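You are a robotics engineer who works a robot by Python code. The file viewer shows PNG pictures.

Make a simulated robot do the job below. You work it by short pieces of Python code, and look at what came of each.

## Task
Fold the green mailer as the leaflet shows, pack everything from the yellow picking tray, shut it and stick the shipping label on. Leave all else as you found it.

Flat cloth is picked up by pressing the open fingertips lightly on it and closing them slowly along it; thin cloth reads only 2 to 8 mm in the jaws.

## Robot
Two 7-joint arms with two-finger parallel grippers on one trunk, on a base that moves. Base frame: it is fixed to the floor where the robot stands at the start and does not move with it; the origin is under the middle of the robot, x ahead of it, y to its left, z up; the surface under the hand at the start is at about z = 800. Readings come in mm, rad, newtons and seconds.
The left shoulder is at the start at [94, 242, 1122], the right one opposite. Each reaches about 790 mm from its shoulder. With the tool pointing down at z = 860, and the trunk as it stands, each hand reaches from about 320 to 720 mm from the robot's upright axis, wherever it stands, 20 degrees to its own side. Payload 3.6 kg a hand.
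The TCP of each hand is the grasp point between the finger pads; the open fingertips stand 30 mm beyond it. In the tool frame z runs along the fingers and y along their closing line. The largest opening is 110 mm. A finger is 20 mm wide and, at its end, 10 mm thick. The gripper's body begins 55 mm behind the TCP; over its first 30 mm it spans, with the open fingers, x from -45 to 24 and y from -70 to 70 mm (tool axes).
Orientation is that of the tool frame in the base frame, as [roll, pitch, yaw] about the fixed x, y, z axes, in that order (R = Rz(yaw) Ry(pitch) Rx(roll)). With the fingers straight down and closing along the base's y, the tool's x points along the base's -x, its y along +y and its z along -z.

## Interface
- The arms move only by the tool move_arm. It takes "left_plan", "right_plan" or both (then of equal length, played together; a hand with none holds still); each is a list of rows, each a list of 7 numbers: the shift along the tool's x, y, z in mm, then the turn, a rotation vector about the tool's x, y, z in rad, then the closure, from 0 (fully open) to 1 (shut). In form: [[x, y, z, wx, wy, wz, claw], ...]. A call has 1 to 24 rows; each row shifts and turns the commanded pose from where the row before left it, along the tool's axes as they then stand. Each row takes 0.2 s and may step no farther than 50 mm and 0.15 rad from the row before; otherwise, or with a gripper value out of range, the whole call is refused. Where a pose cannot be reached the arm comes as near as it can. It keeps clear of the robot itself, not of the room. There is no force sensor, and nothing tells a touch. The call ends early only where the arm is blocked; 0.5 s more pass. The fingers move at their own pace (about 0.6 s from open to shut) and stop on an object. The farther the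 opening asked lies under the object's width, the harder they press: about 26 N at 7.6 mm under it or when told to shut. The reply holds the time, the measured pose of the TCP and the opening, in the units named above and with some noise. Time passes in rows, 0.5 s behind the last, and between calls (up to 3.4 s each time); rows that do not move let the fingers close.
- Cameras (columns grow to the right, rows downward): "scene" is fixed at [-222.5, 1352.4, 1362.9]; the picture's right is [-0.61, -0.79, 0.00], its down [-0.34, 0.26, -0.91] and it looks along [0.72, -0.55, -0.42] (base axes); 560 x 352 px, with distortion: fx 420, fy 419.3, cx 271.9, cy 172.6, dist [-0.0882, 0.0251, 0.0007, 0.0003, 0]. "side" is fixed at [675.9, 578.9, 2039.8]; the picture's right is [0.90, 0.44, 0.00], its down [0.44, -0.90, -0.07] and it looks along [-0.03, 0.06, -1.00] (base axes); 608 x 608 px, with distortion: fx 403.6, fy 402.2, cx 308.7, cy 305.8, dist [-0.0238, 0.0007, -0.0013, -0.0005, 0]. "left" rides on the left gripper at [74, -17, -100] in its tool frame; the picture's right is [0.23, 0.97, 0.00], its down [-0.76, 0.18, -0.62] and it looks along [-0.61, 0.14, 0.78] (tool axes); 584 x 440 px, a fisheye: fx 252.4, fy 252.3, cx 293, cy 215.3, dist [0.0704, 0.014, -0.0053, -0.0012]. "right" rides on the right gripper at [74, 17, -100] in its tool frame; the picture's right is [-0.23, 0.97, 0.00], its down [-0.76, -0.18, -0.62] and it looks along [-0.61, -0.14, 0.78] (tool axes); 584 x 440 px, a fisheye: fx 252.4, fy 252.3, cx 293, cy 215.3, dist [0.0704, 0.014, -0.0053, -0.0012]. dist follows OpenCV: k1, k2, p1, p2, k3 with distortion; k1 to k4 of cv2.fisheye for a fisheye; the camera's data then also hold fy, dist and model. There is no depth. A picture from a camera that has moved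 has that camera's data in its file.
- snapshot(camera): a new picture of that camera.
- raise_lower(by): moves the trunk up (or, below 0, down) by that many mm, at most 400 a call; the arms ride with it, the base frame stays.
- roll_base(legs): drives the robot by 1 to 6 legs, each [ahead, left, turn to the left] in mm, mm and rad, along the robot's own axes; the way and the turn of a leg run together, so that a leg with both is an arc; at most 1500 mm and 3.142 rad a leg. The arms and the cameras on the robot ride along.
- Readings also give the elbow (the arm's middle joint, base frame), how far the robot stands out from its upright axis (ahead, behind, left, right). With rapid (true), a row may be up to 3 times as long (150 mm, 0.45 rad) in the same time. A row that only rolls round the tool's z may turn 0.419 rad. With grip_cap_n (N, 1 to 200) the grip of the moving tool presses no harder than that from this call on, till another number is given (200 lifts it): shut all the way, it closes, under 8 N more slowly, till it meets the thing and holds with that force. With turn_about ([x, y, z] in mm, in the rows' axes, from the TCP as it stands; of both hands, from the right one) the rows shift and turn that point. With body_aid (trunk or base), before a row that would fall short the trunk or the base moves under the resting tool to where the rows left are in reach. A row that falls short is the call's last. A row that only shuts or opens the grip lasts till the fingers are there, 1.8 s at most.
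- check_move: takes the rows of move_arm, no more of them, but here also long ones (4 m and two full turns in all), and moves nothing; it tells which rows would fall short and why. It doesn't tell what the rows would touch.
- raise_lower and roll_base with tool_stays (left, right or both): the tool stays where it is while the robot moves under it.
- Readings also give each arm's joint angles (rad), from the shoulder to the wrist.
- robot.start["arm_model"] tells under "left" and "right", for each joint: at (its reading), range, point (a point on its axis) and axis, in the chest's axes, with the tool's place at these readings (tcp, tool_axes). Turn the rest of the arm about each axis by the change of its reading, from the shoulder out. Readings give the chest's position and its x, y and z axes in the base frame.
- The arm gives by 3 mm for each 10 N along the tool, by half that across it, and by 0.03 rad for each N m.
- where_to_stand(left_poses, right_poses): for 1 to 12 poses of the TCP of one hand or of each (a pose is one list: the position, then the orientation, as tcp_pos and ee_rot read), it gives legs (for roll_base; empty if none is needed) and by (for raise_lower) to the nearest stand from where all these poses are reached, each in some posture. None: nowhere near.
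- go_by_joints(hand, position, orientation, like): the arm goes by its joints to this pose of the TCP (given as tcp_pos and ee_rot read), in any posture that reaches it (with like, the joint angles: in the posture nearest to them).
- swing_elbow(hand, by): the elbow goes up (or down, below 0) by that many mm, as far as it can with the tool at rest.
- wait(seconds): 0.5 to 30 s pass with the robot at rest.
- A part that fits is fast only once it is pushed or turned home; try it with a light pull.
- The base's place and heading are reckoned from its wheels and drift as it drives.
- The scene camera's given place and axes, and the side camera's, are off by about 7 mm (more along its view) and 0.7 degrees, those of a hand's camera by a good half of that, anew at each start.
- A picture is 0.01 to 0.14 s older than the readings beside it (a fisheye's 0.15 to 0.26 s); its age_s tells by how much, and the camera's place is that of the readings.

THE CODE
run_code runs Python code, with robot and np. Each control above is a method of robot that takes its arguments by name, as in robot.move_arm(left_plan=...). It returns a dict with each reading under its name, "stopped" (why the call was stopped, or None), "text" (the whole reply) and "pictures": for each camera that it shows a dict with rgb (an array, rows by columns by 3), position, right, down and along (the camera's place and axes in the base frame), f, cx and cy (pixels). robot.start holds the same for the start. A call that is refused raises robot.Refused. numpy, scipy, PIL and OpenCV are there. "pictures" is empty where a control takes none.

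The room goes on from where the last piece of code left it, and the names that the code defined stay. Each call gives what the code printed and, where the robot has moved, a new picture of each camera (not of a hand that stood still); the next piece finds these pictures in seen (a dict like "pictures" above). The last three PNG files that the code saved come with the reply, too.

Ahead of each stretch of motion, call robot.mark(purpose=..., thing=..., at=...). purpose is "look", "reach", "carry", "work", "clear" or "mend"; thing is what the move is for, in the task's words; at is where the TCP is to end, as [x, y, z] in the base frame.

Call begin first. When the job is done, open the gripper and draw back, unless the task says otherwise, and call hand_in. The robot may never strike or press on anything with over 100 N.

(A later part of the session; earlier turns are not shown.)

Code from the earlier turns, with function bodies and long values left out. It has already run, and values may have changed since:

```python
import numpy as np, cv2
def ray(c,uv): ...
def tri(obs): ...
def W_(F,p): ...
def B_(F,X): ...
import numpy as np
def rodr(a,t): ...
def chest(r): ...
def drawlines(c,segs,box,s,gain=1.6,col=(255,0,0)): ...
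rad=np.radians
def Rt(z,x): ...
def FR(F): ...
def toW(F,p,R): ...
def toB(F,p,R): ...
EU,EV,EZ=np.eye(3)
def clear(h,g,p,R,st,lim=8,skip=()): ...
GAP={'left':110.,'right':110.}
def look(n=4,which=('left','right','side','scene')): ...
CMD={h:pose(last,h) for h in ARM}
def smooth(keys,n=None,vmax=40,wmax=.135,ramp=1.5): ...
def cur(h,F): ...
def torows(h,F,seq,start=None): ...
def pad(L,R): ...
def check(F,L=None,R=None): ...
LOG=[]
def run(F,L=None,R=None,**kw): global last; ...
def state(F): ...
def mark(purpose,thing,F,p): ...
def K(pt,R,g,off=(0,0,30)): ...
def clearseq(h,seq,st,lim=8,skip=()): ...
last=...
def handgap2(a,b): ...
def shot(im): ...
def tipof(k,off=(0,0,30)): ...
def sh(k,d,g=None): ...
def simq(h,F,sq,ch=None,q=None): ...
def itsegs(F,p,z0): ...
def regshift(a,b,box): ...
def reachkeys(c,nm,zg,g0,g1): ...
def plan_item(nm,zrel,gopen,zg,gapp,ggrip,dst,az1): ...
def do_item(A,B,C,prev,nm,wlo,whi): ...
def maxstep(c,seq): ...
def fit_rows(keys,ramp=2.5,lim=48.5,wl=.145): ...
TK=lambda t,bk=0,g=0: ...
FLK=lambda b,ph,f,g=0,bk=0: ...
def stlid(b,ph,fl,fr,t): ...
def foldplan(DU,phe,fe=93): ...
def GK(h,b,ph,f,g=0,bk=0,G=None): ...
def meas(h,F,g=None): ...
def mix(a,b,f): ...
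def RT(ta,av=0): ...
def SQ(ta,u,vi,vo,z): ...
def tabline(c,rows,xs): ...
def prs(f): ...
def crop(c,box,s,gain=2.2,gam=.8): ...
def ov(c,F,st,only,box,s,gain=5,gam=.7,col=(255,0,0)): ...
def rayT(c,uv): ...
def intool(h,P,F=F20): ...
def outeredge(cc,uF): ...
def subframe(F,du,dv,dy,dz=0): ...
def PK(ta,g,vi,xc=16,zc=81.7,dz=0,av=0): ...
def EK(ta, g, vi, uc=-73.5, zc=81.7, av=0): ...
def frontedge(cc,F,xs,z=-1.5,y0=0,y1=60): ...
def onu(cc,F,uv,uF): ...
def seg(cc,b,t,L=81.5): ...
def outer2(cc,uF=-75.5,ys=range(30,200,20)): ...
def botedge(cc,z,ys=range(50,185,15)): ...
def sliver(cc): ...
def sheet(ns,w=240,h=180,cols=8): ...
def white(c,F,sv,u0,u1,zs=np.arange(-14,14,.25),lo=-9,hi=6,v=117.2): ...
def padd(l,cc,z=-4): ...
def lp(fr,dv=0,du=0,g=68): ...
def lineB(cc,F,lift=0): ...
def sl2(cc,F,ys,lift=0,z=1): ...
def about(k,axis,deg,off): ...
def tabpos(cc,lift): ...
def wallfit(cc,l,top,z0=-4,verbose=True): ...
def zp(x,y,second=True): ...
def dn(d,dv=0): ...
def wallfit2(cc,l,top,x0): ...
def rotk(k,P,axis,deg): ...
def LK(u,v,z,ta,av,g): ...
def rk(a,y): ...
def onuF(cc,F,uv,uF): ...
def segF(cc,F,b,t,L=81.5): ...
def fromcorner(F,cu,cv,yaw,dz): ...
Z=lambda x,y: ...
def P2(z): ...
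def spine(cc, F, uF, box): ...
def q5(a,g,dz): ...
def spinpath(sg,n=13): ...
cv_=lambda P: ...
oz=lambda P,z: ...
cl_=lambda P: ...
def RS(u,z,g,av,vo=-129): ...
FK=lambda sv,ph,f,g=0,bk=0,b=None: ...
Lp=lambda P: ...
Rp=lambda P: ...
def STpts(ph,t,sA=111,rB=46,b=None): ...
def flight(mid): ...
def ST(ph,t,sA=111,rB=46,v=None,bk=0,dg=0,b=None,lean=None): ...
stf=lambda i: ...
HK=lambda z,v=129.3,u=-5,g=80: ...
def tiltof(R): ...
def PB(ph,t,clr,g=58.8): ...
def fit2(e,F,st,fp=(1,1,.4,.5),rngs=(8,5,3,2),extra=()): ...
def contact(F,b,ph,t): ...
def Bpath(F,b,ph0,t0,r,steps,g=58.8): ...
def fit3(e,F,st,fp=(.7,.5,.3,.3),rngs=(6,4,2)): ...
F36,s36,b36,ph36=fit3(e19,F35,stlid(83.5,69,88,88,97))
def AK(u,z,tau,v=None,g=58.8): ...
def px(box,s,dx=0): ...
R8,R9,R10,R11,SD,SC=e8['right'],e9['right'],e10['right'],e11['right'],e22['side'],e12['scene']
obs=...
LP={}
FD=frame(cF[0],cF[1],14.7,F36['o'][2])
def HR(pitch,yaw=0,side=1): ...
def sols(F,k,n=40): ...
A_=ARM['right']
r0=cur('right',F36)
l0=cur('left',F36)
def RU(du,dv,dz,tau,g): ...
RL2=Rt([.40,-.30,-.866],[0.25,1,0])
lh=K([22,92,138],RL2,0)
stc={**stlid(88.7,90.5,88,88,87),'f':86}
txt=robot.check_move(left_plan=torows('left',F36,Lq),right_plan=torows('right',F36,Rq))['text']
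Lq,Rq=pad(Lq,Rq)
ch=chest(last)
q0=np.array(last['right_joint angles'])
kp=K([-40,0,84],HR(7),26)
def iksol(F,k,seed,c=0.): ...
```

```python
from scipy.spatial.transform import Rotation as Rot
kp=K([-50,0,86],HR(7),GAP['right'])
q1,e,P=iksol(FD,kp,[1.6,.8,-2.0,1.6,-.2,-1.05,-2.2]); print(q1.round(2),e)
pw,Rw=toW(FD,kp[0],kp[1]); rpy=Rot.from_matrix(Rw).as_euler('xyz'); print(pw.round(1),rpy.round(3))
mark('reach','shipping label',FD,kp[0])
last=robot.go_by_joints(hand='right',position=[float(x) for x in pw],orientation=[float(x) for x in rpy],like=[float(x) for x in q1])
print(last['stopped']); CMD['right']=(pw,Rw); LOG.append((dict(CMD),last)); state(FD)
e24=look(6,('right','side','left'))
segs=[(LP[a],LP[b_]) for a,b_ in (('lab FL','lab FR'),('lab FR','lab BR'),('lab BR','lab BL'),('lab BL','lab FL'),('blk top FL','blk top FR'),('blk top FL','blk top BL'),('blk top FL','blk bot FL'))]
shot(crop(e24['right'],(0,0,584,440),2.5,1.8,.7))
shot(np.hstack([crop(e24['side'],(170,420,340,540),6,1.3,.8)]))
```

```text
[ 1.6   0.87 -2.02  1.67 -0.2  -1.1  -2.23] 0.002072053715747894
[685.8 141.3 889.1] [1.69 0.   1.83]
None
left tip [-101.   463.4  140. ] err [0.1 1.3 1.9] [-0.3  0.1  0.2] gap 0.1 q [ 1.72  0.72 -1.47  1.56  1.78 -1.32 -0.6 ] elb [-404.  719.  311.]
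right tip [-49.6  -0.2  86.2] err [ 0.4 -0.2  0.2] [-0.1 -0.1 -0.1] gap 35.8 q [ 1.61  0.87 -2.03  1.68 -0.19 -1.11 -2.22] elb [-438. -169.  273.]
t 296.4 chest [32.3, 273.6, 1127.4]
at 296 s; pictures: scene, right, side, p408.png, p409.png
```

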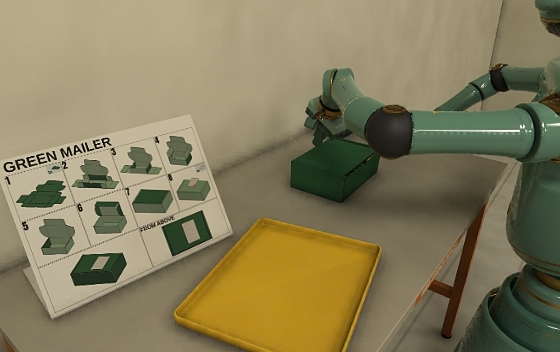

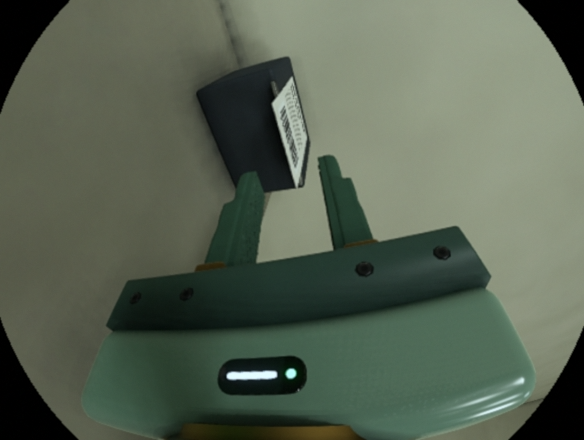

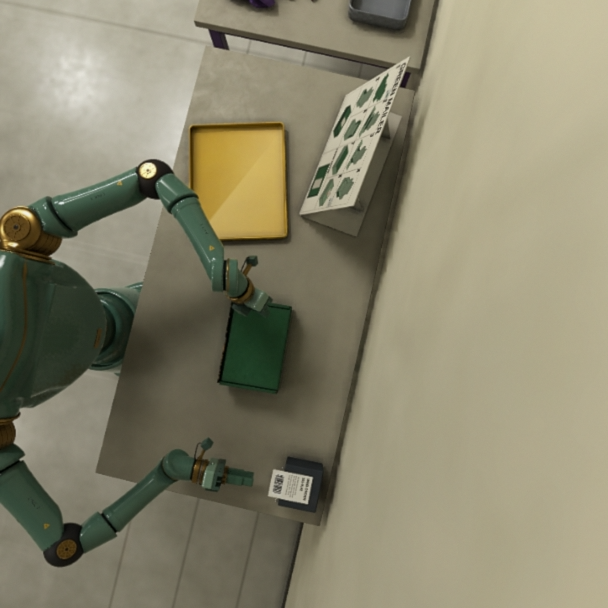

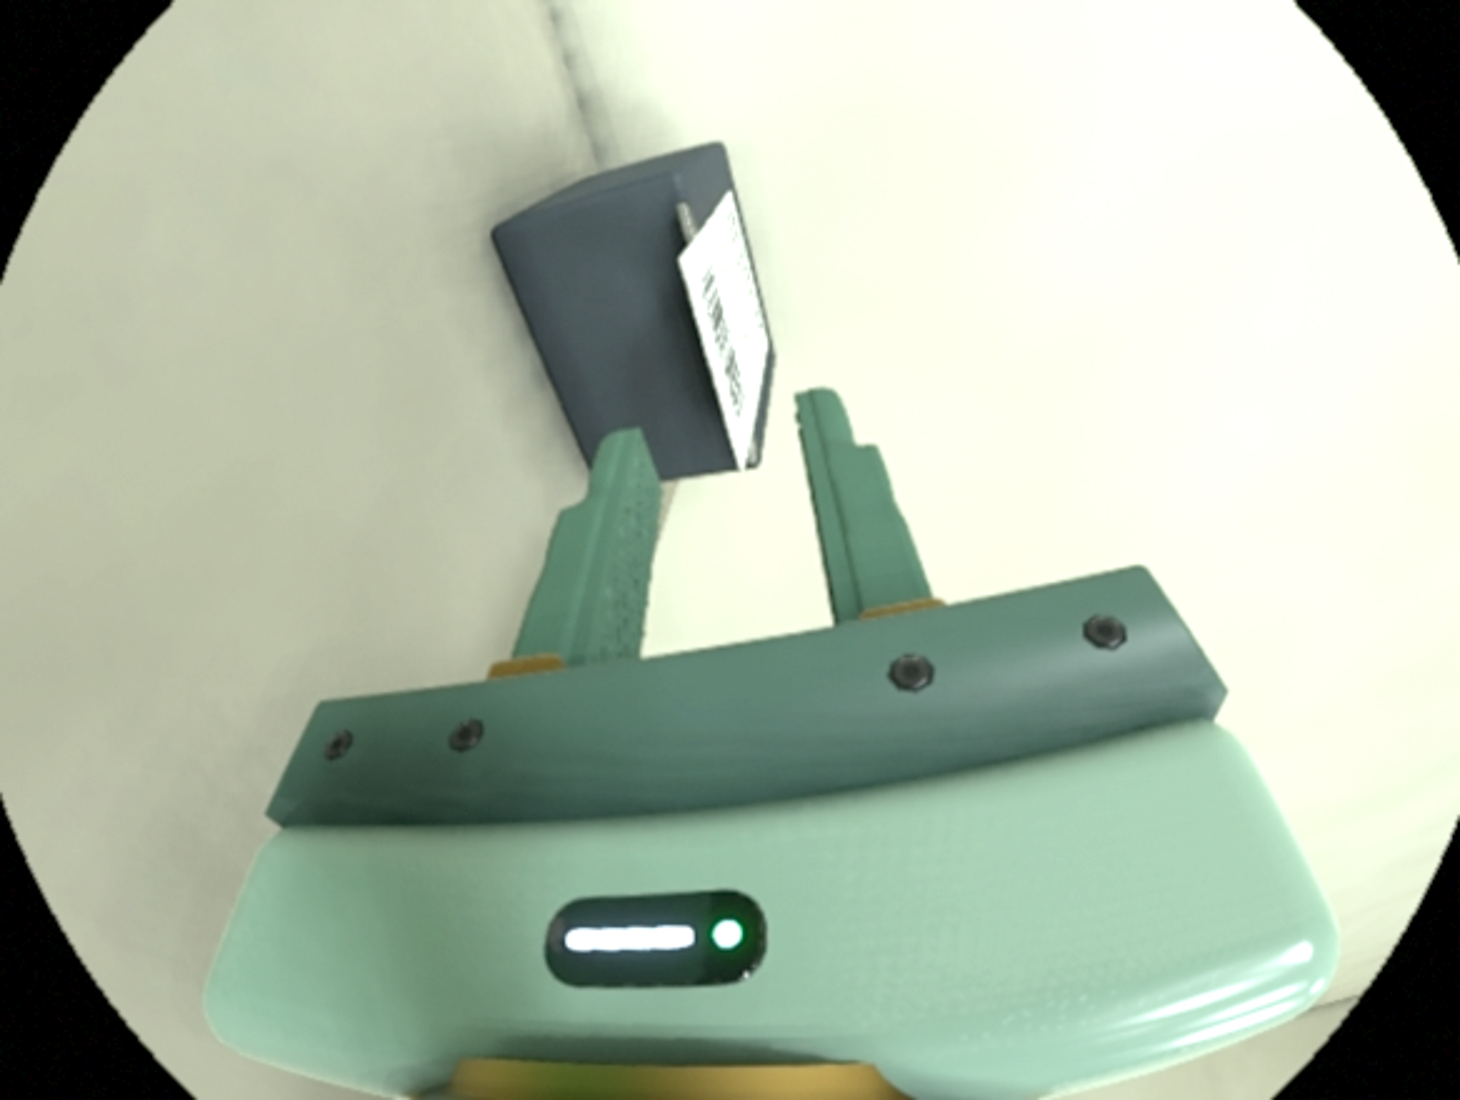

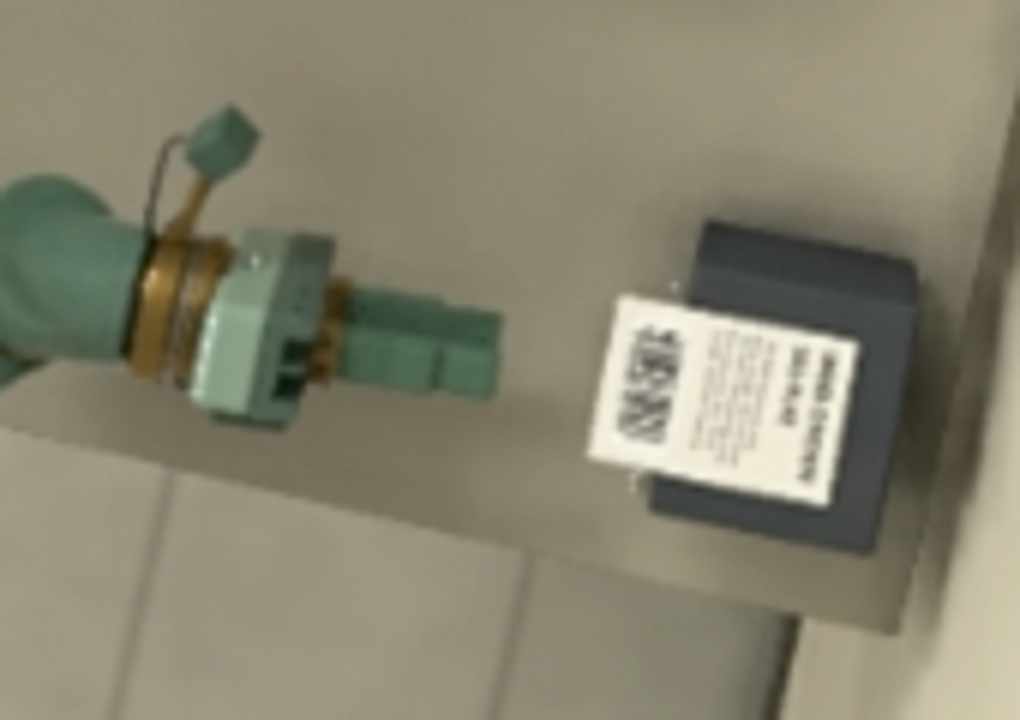

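```python
c=e24['right']; segs+=[(LP['blk bot FL'],LP['blk bot FR'])]
shot(np.hstack([drawlines(c,segs,(185,45,335,205),6,1.3),crop(c,(185,45,335,205),6,1.3,.8)]))
p24=lambda p:np.array([p],float)/2.5-.5
new={'lab FL':(678,260),'lab FR':(743,469),'lab BL':(731,190),'blk top FL':(678,172),'blk bot FL':(491,232),'blk top FR':(759,467),'blk top BL':(724,142)}
for k,p in new.items():
    X,e=tri([(c,p24(p))]*3+[o for o in obs[k] if o[0] is SD]); X2,e2=tri([(c,p24(p))]*3+obs[k]); print(k,B_(FD,X).round(1),np.round(e,1)[-1],B_(FD,X2).round(1),np.round(e2,1)[2:])
# body's width: rays onto the plane x=24 of the tool
m=meas('right',FD); Ft=dict(o=W_(FD,m[0]),u=FR(FD)@m[1][:,0],v=FR(FD)@m[1][:,1])
Rw=FR(FD)@m[1]; o=Rw.T@(c['position']-W_(FD,m[0]))
for p in ((320,702),(1142,565),(268,815),(1228,692),(205,1000),(1338,955),(640,428),(796,394)):
    r=Rw.T@ray(c,p24(p))[0]; xx=24 if p[1]>500 else 10; print(p,(o+r*(xx-o[0])/r[0]).round(1))
```

```text
lab FL [ 0.2 34.9 74.4] 1.5 [ 0.7 36.1 73.5] [1.9 4.  1.8 1.6 0.3 0.7]
lab FR [ -0.1 -38.5  76.6] 0.0 [ -0.5 -37.7  75.8] [1.1 2.9 1.4 1.3 1.2 0.7]
lab BL [114.9  35.9  76.4] 2.4 [115.   36.9  75.3] [2.3 3.5 1.  0.4 1.1 3.2]
blk top FL [32.3 56.  73.9] 1.5 [32.9 57.1 73.4] [1.6 3.8 1.8 0.9 0.7]
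blk bot FL [33.3 55.   3.5] 3.0 [33.6 56.4  3. ] [2.4 3.8 2.4 0.9 1.7 1.6]
blk top FR [ 32.8 -59.3  75. ] 0.7 [ 32.7 -58.1  74.2] [1.5 3.6 1.7 1.6 0.9]
blk top BL [137.7  55.9  75.1] 3.1 [138.5  57.2  74.2] [2.6 4.4 2.  1.2 3.  1.7 4.1]
(320, 702) [ 24.  -51.8 -55.1]
(1142, 565) [ 24.   53.1 -54.8]
(268, 815) [ 24.  -51.4 -72.9]
(1228, 692) [ 24.   53.4 -72.8]
(205, 1000) [ 24.  -49.3 -95.9]
(1338, 955) [ 24.   51.  -97.1]
(640, 428) [ 10.  -18.3  29.9]
(796, 394) [10.  18.9 29.8]
at 296 s; pictures: p410.png
```

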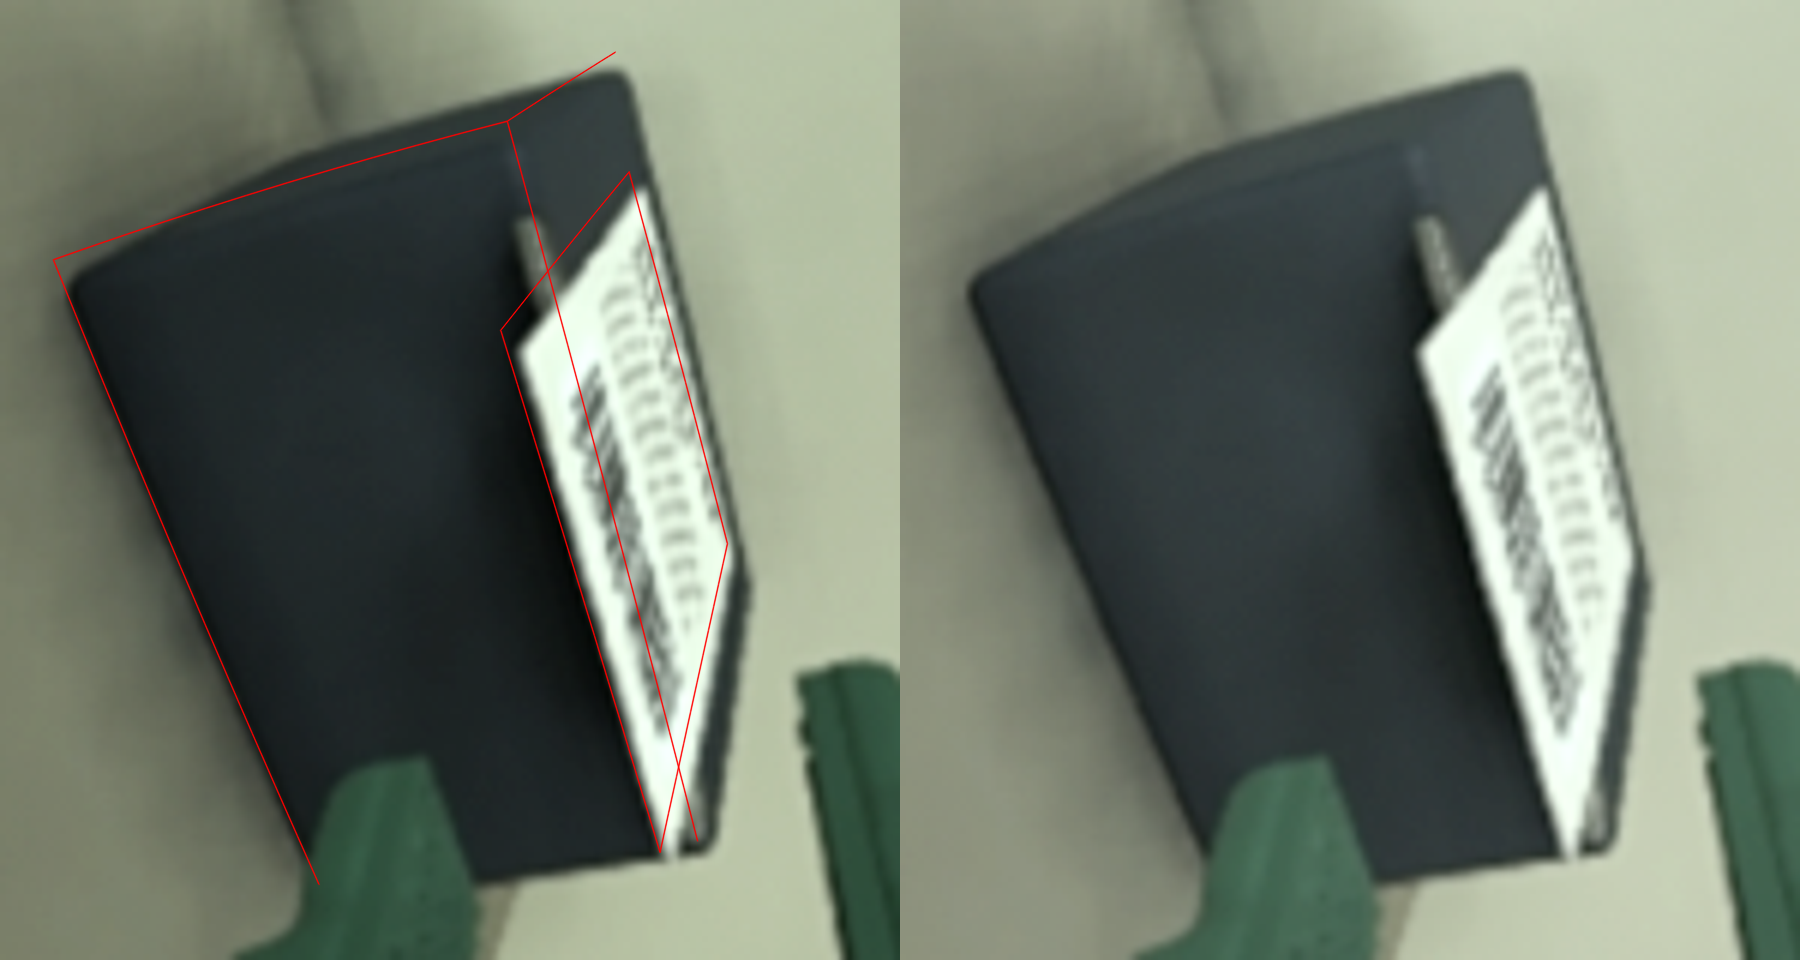

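```python
r0=cur('right',FD)
kg=K([19,-1.8,75.5],HR(.7),0)
Rq=smooth([r0,K([-14,-1.6,77],HR(2),28),kg],n=4,ramp=1.5)
Rq=[(k[0],k[1],g) for k,g in zip(Rq,[35.8,30,24,16])]+[kg]
print([tipof(k).tolist() for k in Rq],maxstep(r0,Rq)); print(simq('right',FD,[r0]+Rq)[0])
mark('reach','shipping label',FD,kg[0])
run(FD,None,Rq)
e25=look(4,('right','side'))
shot(np.hstack([crop(e25['right'],(140,0,400,260),3.7,1.5,.7),crop(e25['side'],(215,420,335,540),8.02,1.3,.8)[:962]]))
```

```text
[[-41.7, -0.5, 82.9], [-16.2, -1.6, 77.1], [10.0, -1.8, 75.5], [19.0, -1.8, 75.5], [19.0, -1.8, 75.5]] (np.float64(26.460977071051392), np.float64(0.061446486728495966))
1:q3 0.63 | 2:q3 0.70 | 3:q3 0.75 | 4:q3 0.78 | 5:q3 0.80
left tip [-101.1  463.6  140.1] err [-0.   1.6  2. ] [-0.3  0.1  0.2] gap 0.1 q [ 1.72  0.72 -1.47  1.56  1.78 -1.32 -0.6 ] elb [-407.  721.  312.]
right tip [18.7  0.7 74.7] err [-0.3  2.4 -0.7] [-0.   0.1  0. ] gap 0.2 q [ 1.52  0.66 -1.98  1.25 -0.41 -0.99 -2.02] elb [-408. -120.  246.]
t 298.5 chest [32.0, 273.8, 1127.5]
at 299 s; pictures: scene, right, side, p411.png
```

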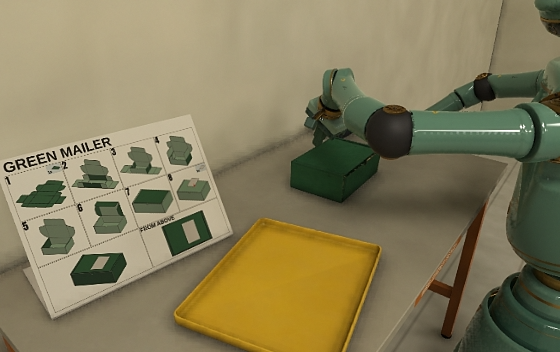

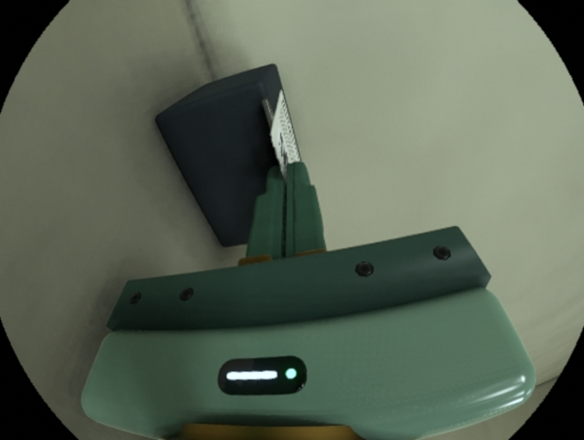

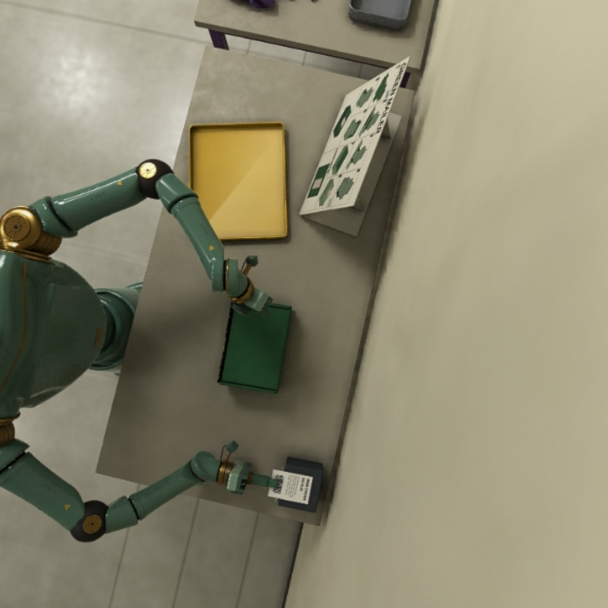

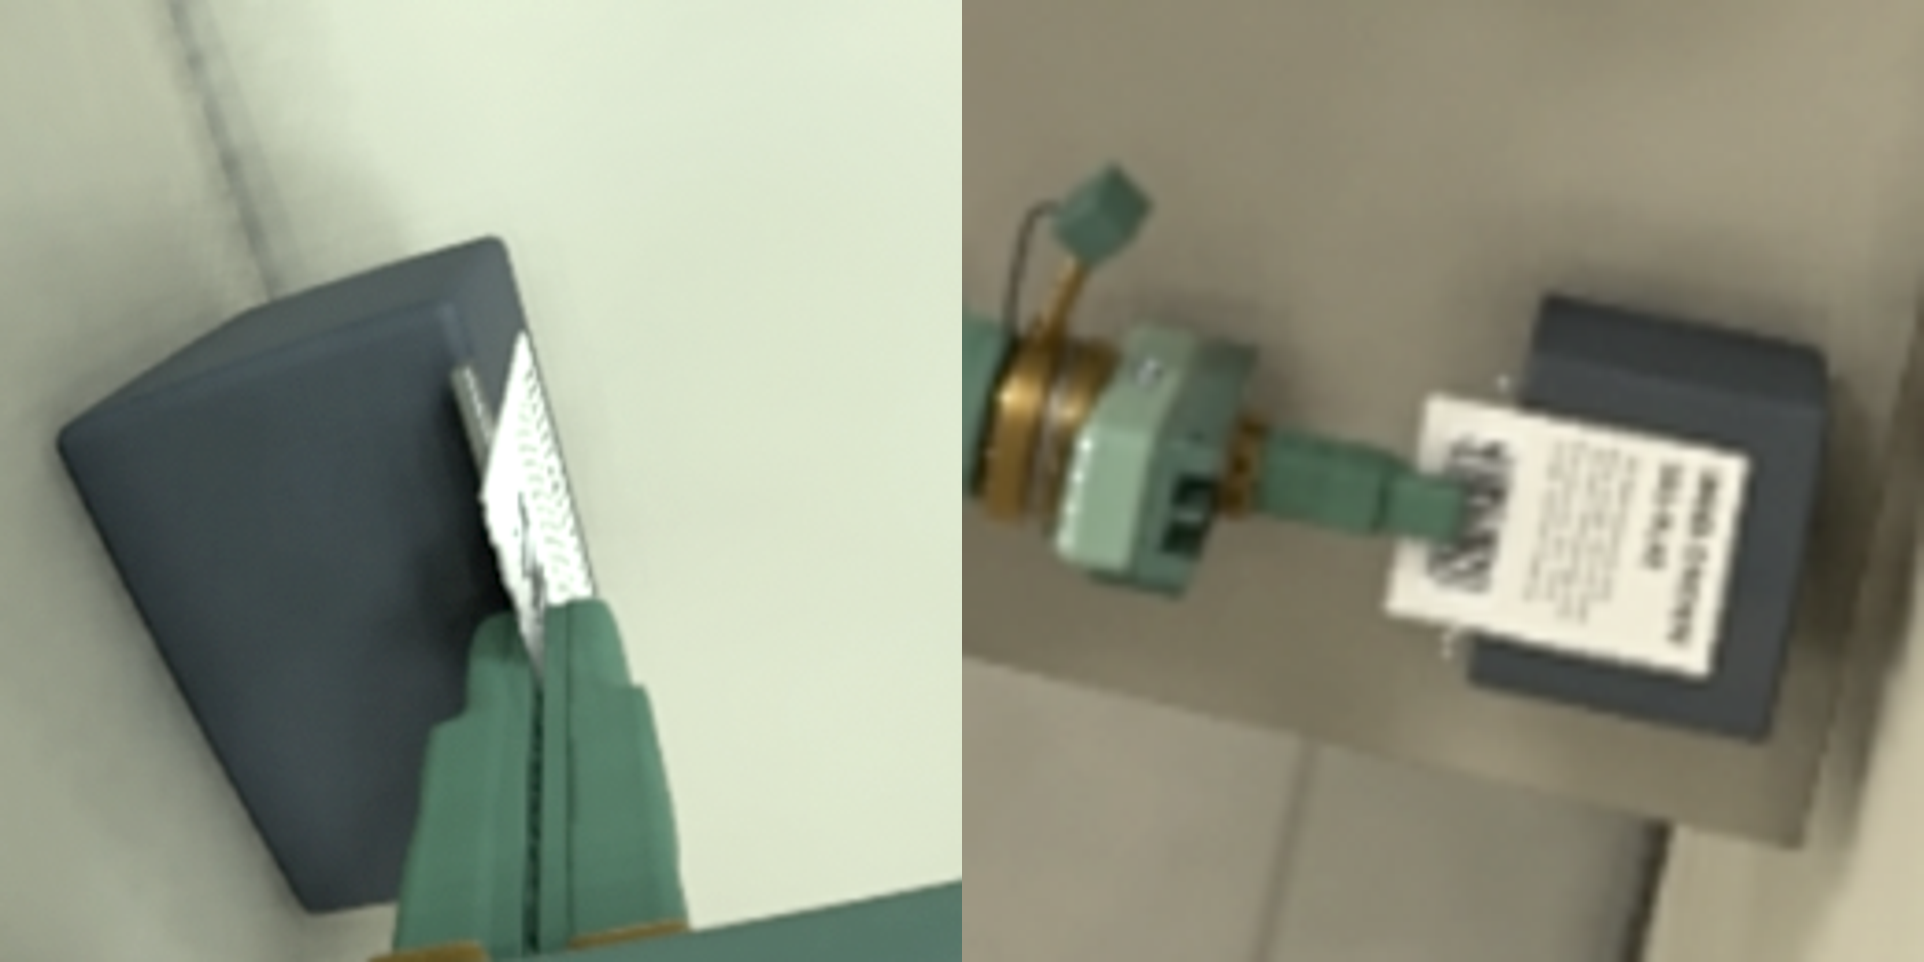

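```python
print(stc, stlid if 'stlid' in globals() else None); print(FD,F36); print(B_(FD,LP) if np.ndim(LP)==2 else LP)
e26=look(4)
shot(np.hstack([crop(e26['right'],(0,0,584,440),1.6,1.3,.9),crop(e26['left'],(0,0,584,440),1.6,1.3,.9)]))
shot(np.hstack([crop(e26['side'],(170,260,350,550),3,1.2,.9),cv2.resize(crop(e26['scene'],(260,90,460,250),5,1.2,.9),(1088,870))]))
```

```text
{'f': 86, 'b': 88.7, 'eFR': 90, 'eBR': 90, 'eFL': 90, 'eBL': 90, 'fL': 88, 'sR': 90, 'aR': 86, 'iR': 94, 'sL': 89, 'aL': 84, 'iL': 96, 'fR': 88, 't': 87, 'lid': 91.8} <function stlid at 0x7f368a6307c0>
{'o': array([762.95, 161.54, 799.47]), 'u': array([0.97, 0.25, 0.  ]), 'v': array([-0.25,  0.97,  0.  ]), 'ang': 14.7} {'o': array([553.36, 488.47, 799.47]), 'u': array([0.96, 0.29, 0.  ]), 'v': array([-0.29,  0.96,  0.  ]), 'ang': np.float64(16.743731510291553)}
{'lab FL': array([753.56, 198.04, 872.85]), 'lab FR': array([772.34, 125.05, 874.38]), 'lab BL': array([864.09, 227.67, 874.06]), 'lab BR': array([884.19, 153.53, 875.84]), 'blk top FL': array([779.2 , 226.43, 873.06]), 'blk top BL': array([880.89, 253.47, 873.53]), 'blk top FR': array([809.91, 114.22, 872.46]), 'blk top BR': array([913.65, 141.46, 872.62]), 'blk bot FL': array([778.98, 226.4 , 803.37]), 'blk bot FR': array([803.11, 118.4 , 806.99]), 'bar L': array([775.29, 215.88, 873.67])}
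at 299 s; pictures: p412.png, p413.png
```

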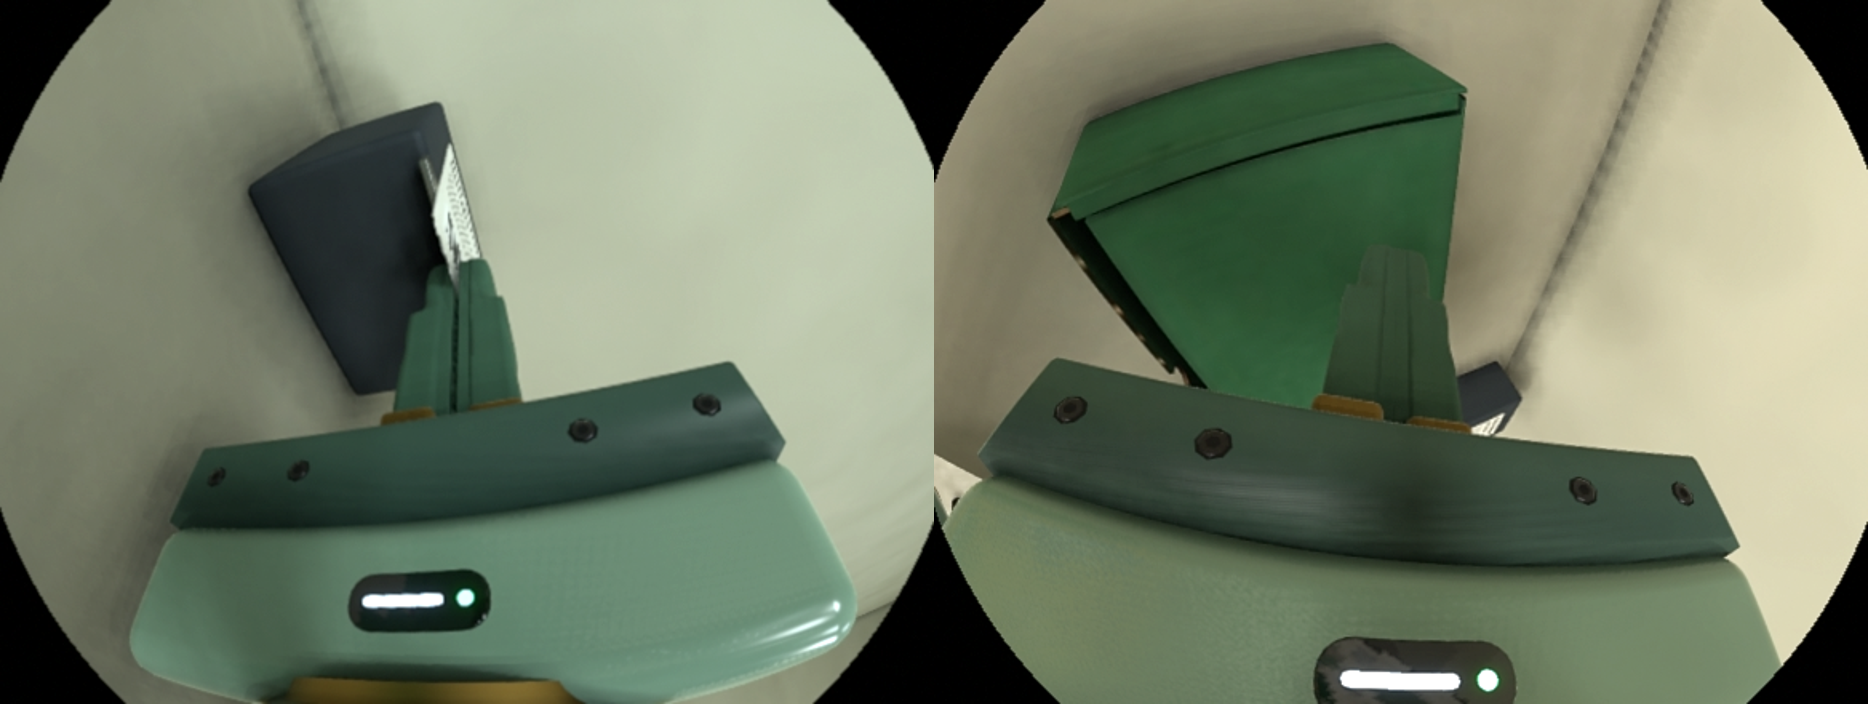

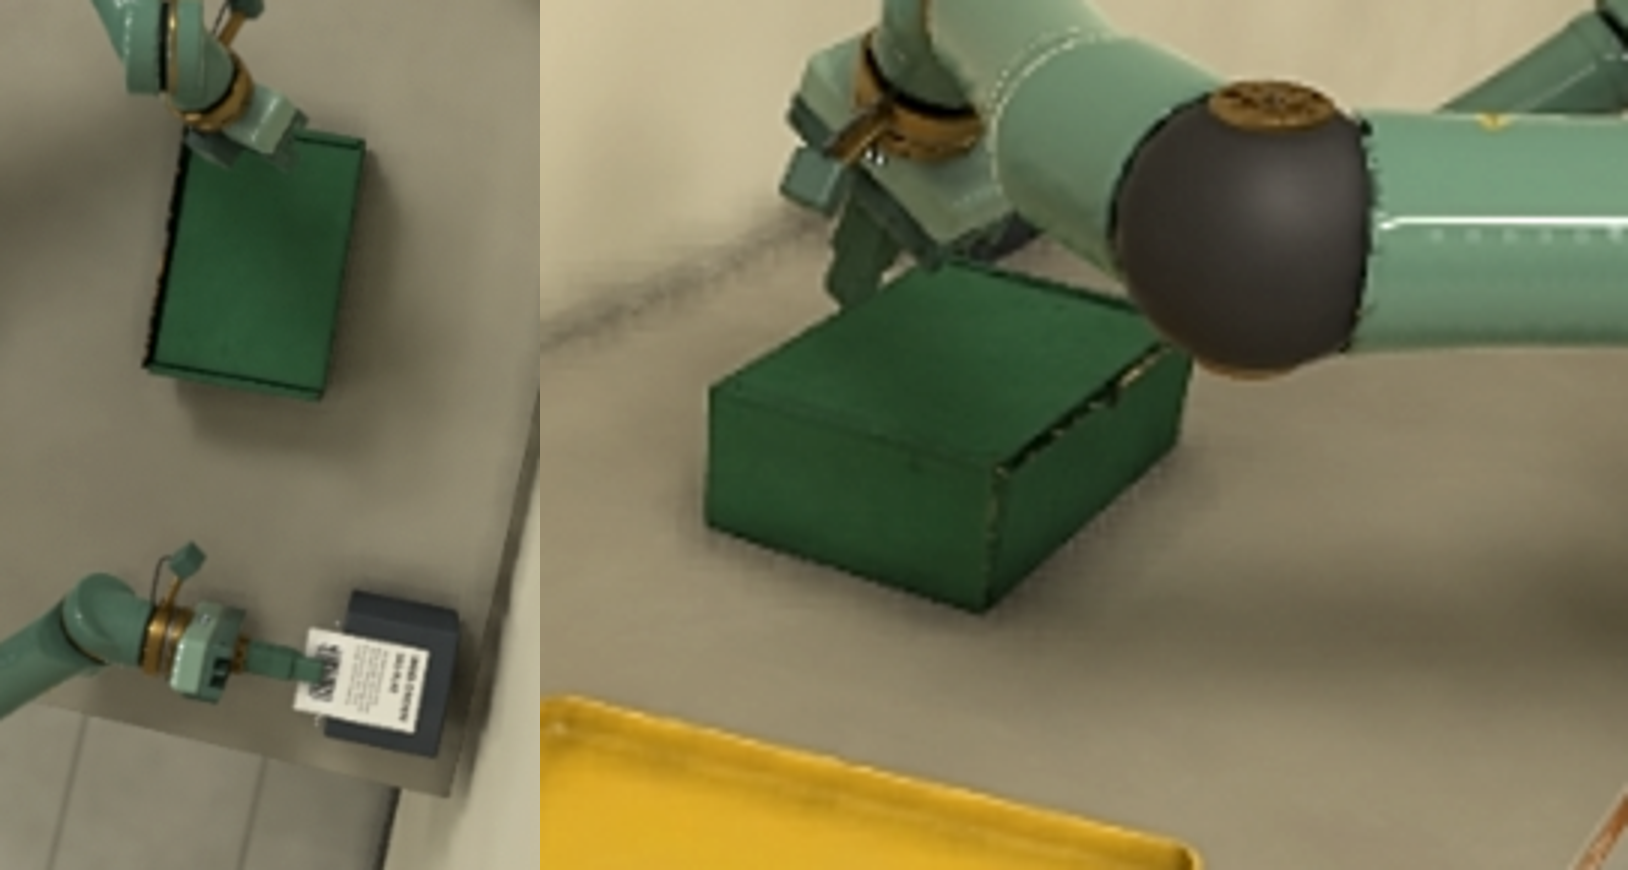

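```python
k0=cur('right',FD); print(tipof(k0))
keys=[k0,K([18.3,-1.8,79.5],HR(2.5),0),K([15.5,-1.8,88],HR(6),0)]
sq=smooth(keys,n=6,ramp=1.5)
print([tipof(k) for k in sq]); print(simq('right',FD,[k0]+sq)[0]); check(FD,R=sq)
mark('work','shipping label',FD,sq[-1][0])
run(FD,R=sq)
e27=look(3,('right','side','scene'))
shot(np.hstack([crop(e27['right'],(130,40,400,300),3.3,1.3,.9)[:840],crop(e27['side'],(215,420,335,540),7,1.2,.9)]))
```

```text
[19.  -1.8 75.5]
[array([18.9, -1.8, 76.3]), array([18.4, -1.8, 78.8]), array([17.8, -1.8, 81.5]), array([17. , -1.8, 84.2]), array([15.9, -1.8, 87. ]), array([15.5, -1.8, 88. ])]
1:q3 0.69 | 2:q3 0.74 | 3:q3 0.75 | 4:q7 0.75 | 5:q7 0.72 | 6:q7 0.71
right 6 rows, max step 3.6 0.02
every row is in reach
left tip [-100.8  463.5  140. ] err [0.2 1.4 1.9] [-0.3  0.1  0.2] gap 0.1 q [ 1.72  0.72 -1.47  1.56  1.78 -1.32 -0.6 ] elb [-408.  718.  317.]
right tip [15.9 -4.1 86.3] err [ 0.4 -2.3 -1.6] [0.1 0.1 0. ] gap 0.2 q [ 1.6   0.71 -2.01  1.35 -0.26 -0.91 -2.17] elb [-411. -131.  266.]
t 300.0 chest [32.4, 273.7, 1127.4]
at 300 s; pictures: scene, right, side, p414.png
```

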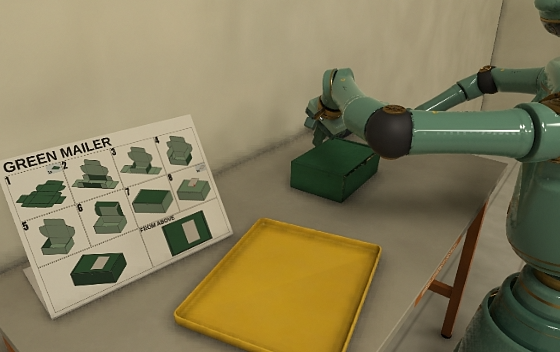

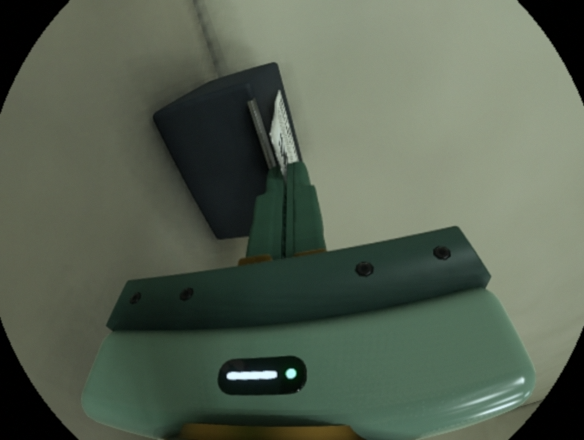

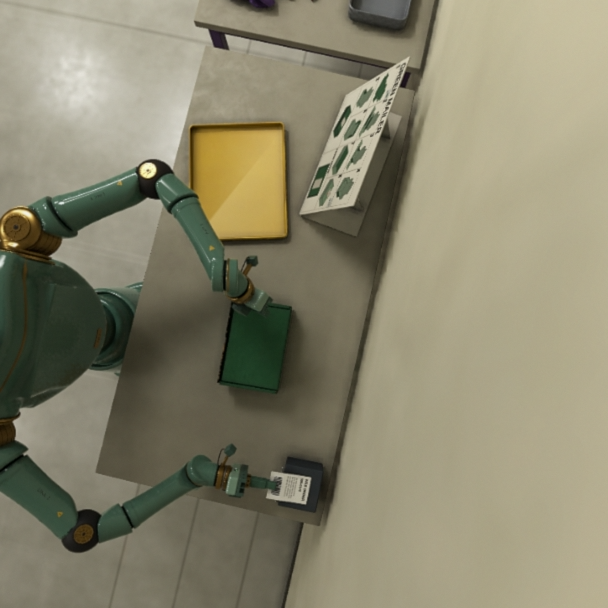

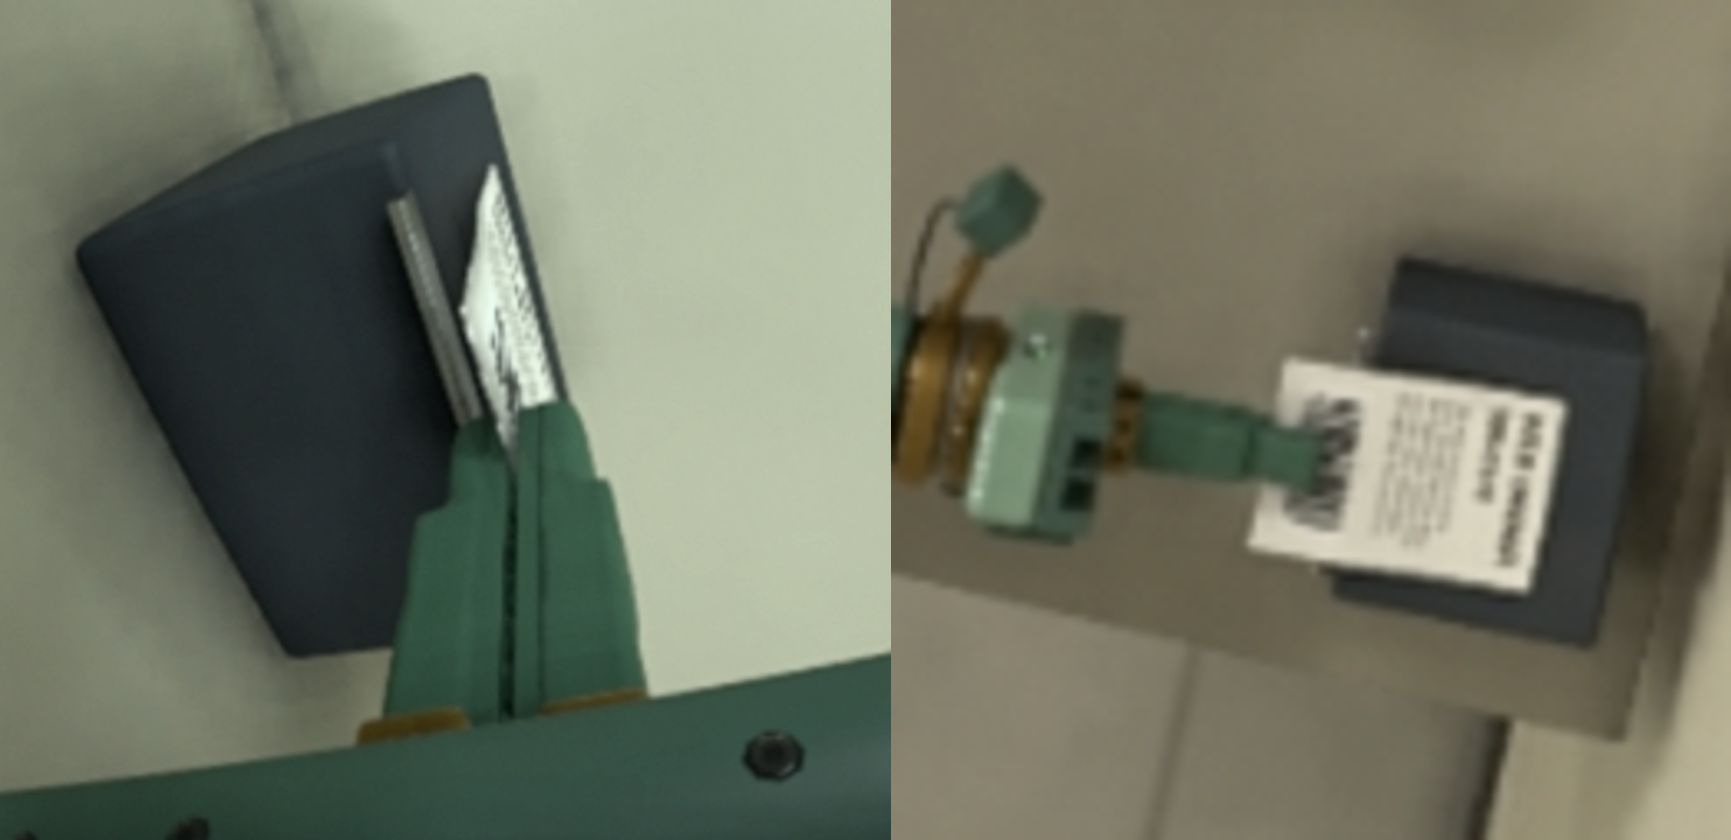

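```python
shot(np.hstack([crop(e26['right'],(250,70,330,190),7,1.,1),crop(e27['right'],(250,70,330,190),7,1.,1)]))
a=crop(e26['side'],(255,450,335,520),11,1.2,.9); b=crop(e27['side'],(255,450,335,520),11,1.2,.9)
shot(np.hstack([a,b]))
d=np.clip(128+2*(b.astype(int)-a.astype(int)),0,255).astype(np.uint8); shot(d)
```

```text
at 300 s; pictures: p415.png, p416.png, p417.png
```

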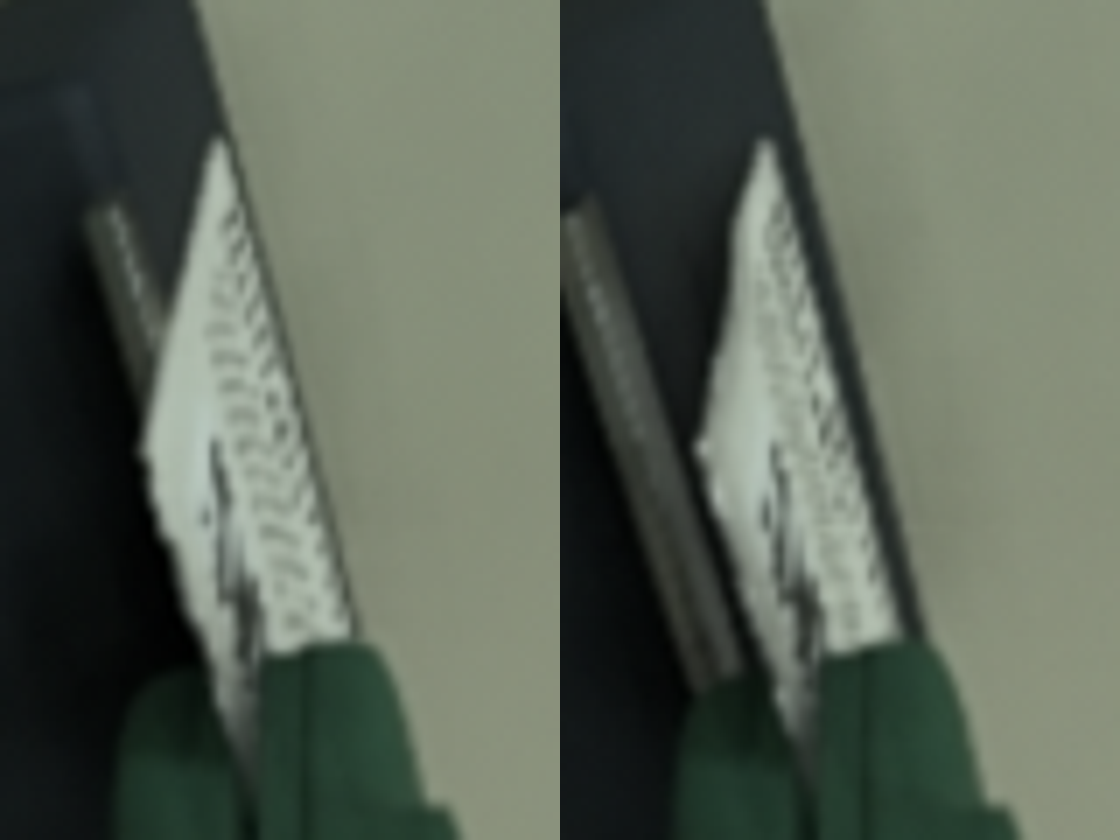

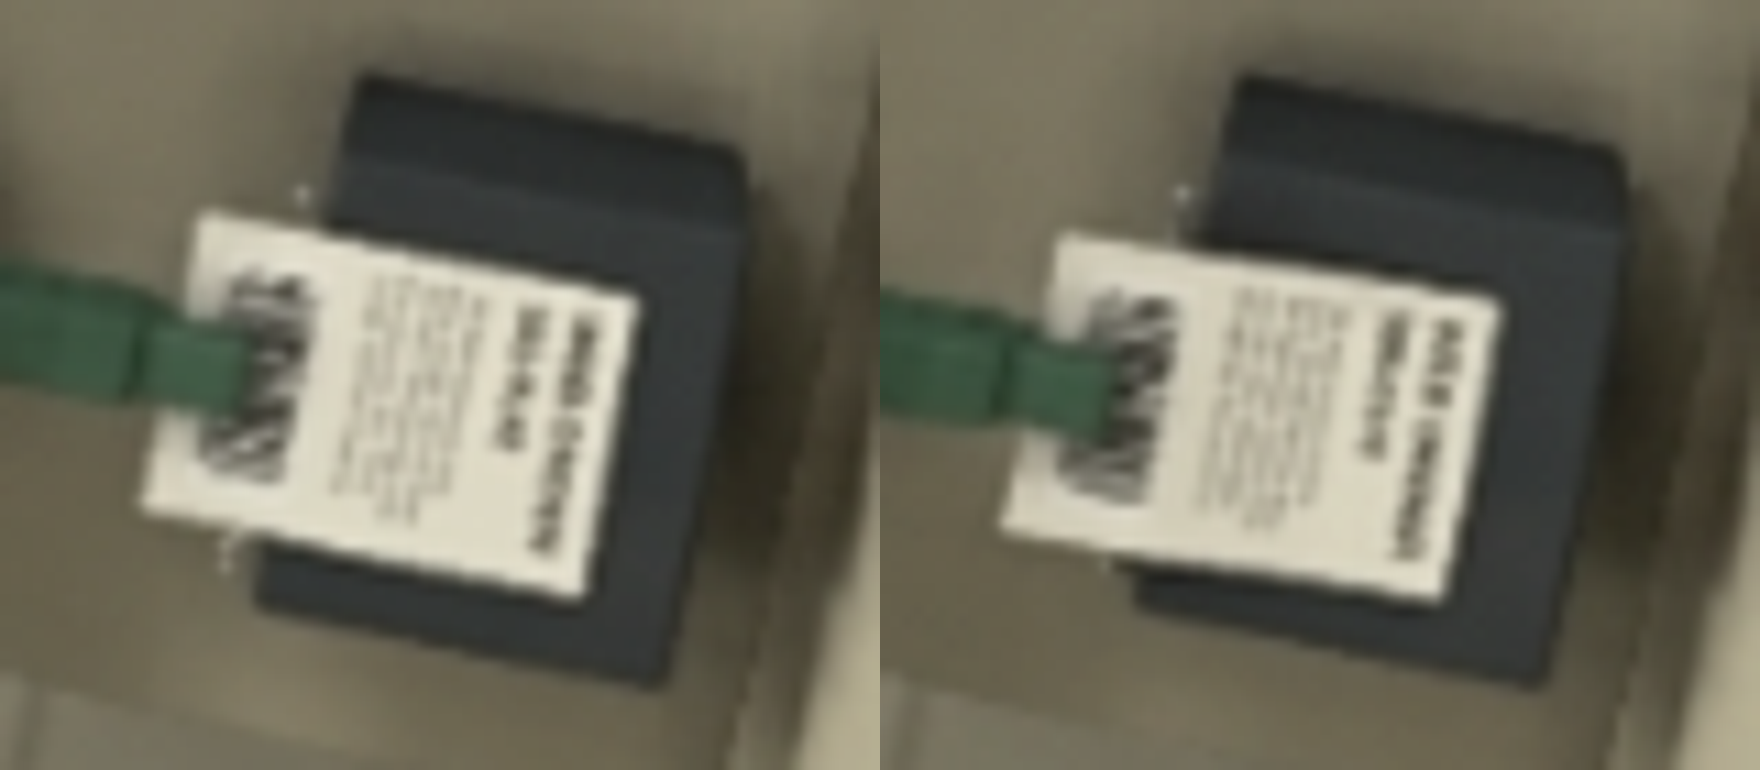

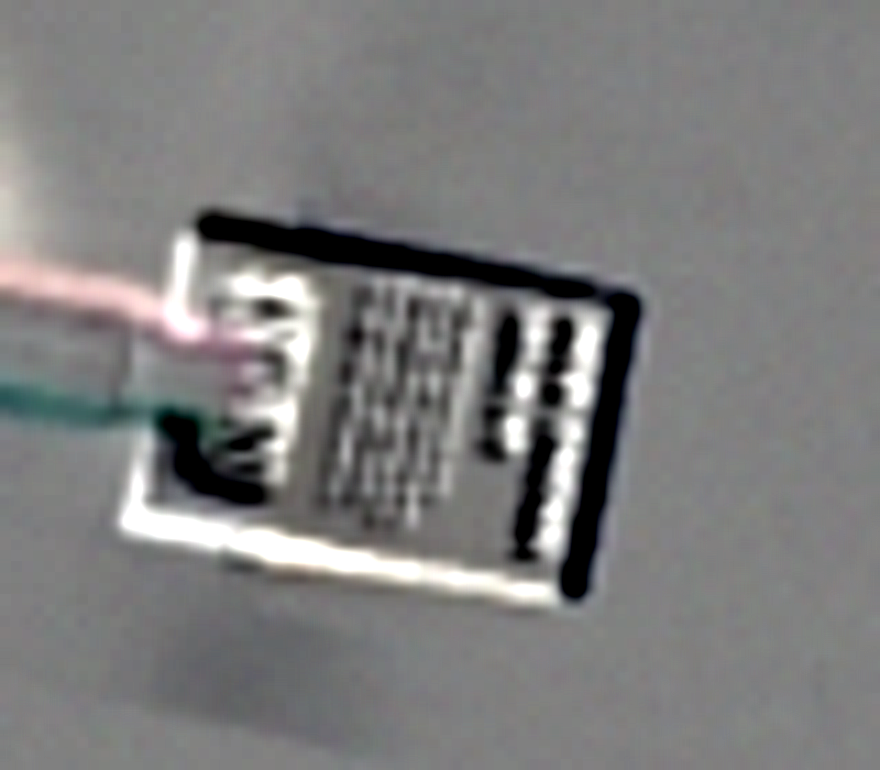

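```python
shot(ov(e26['left'],F36,stc,('lid','f','b','sR','aR'),(50,10,360,260),5,2.2,.8))
shot(np.hstack([ov(e26['side'],F36,stc,('lid','f','b','aR','aL'),(205,290,305,400),8,2.2,.8),ov(e26['scene'],F36,stc,('lid','f','b','aR','aL','sL'),(280,110,400,220),8,2.6,.8)]))
```

```text
at 300 s; pictures: p418.png, p419.png
```

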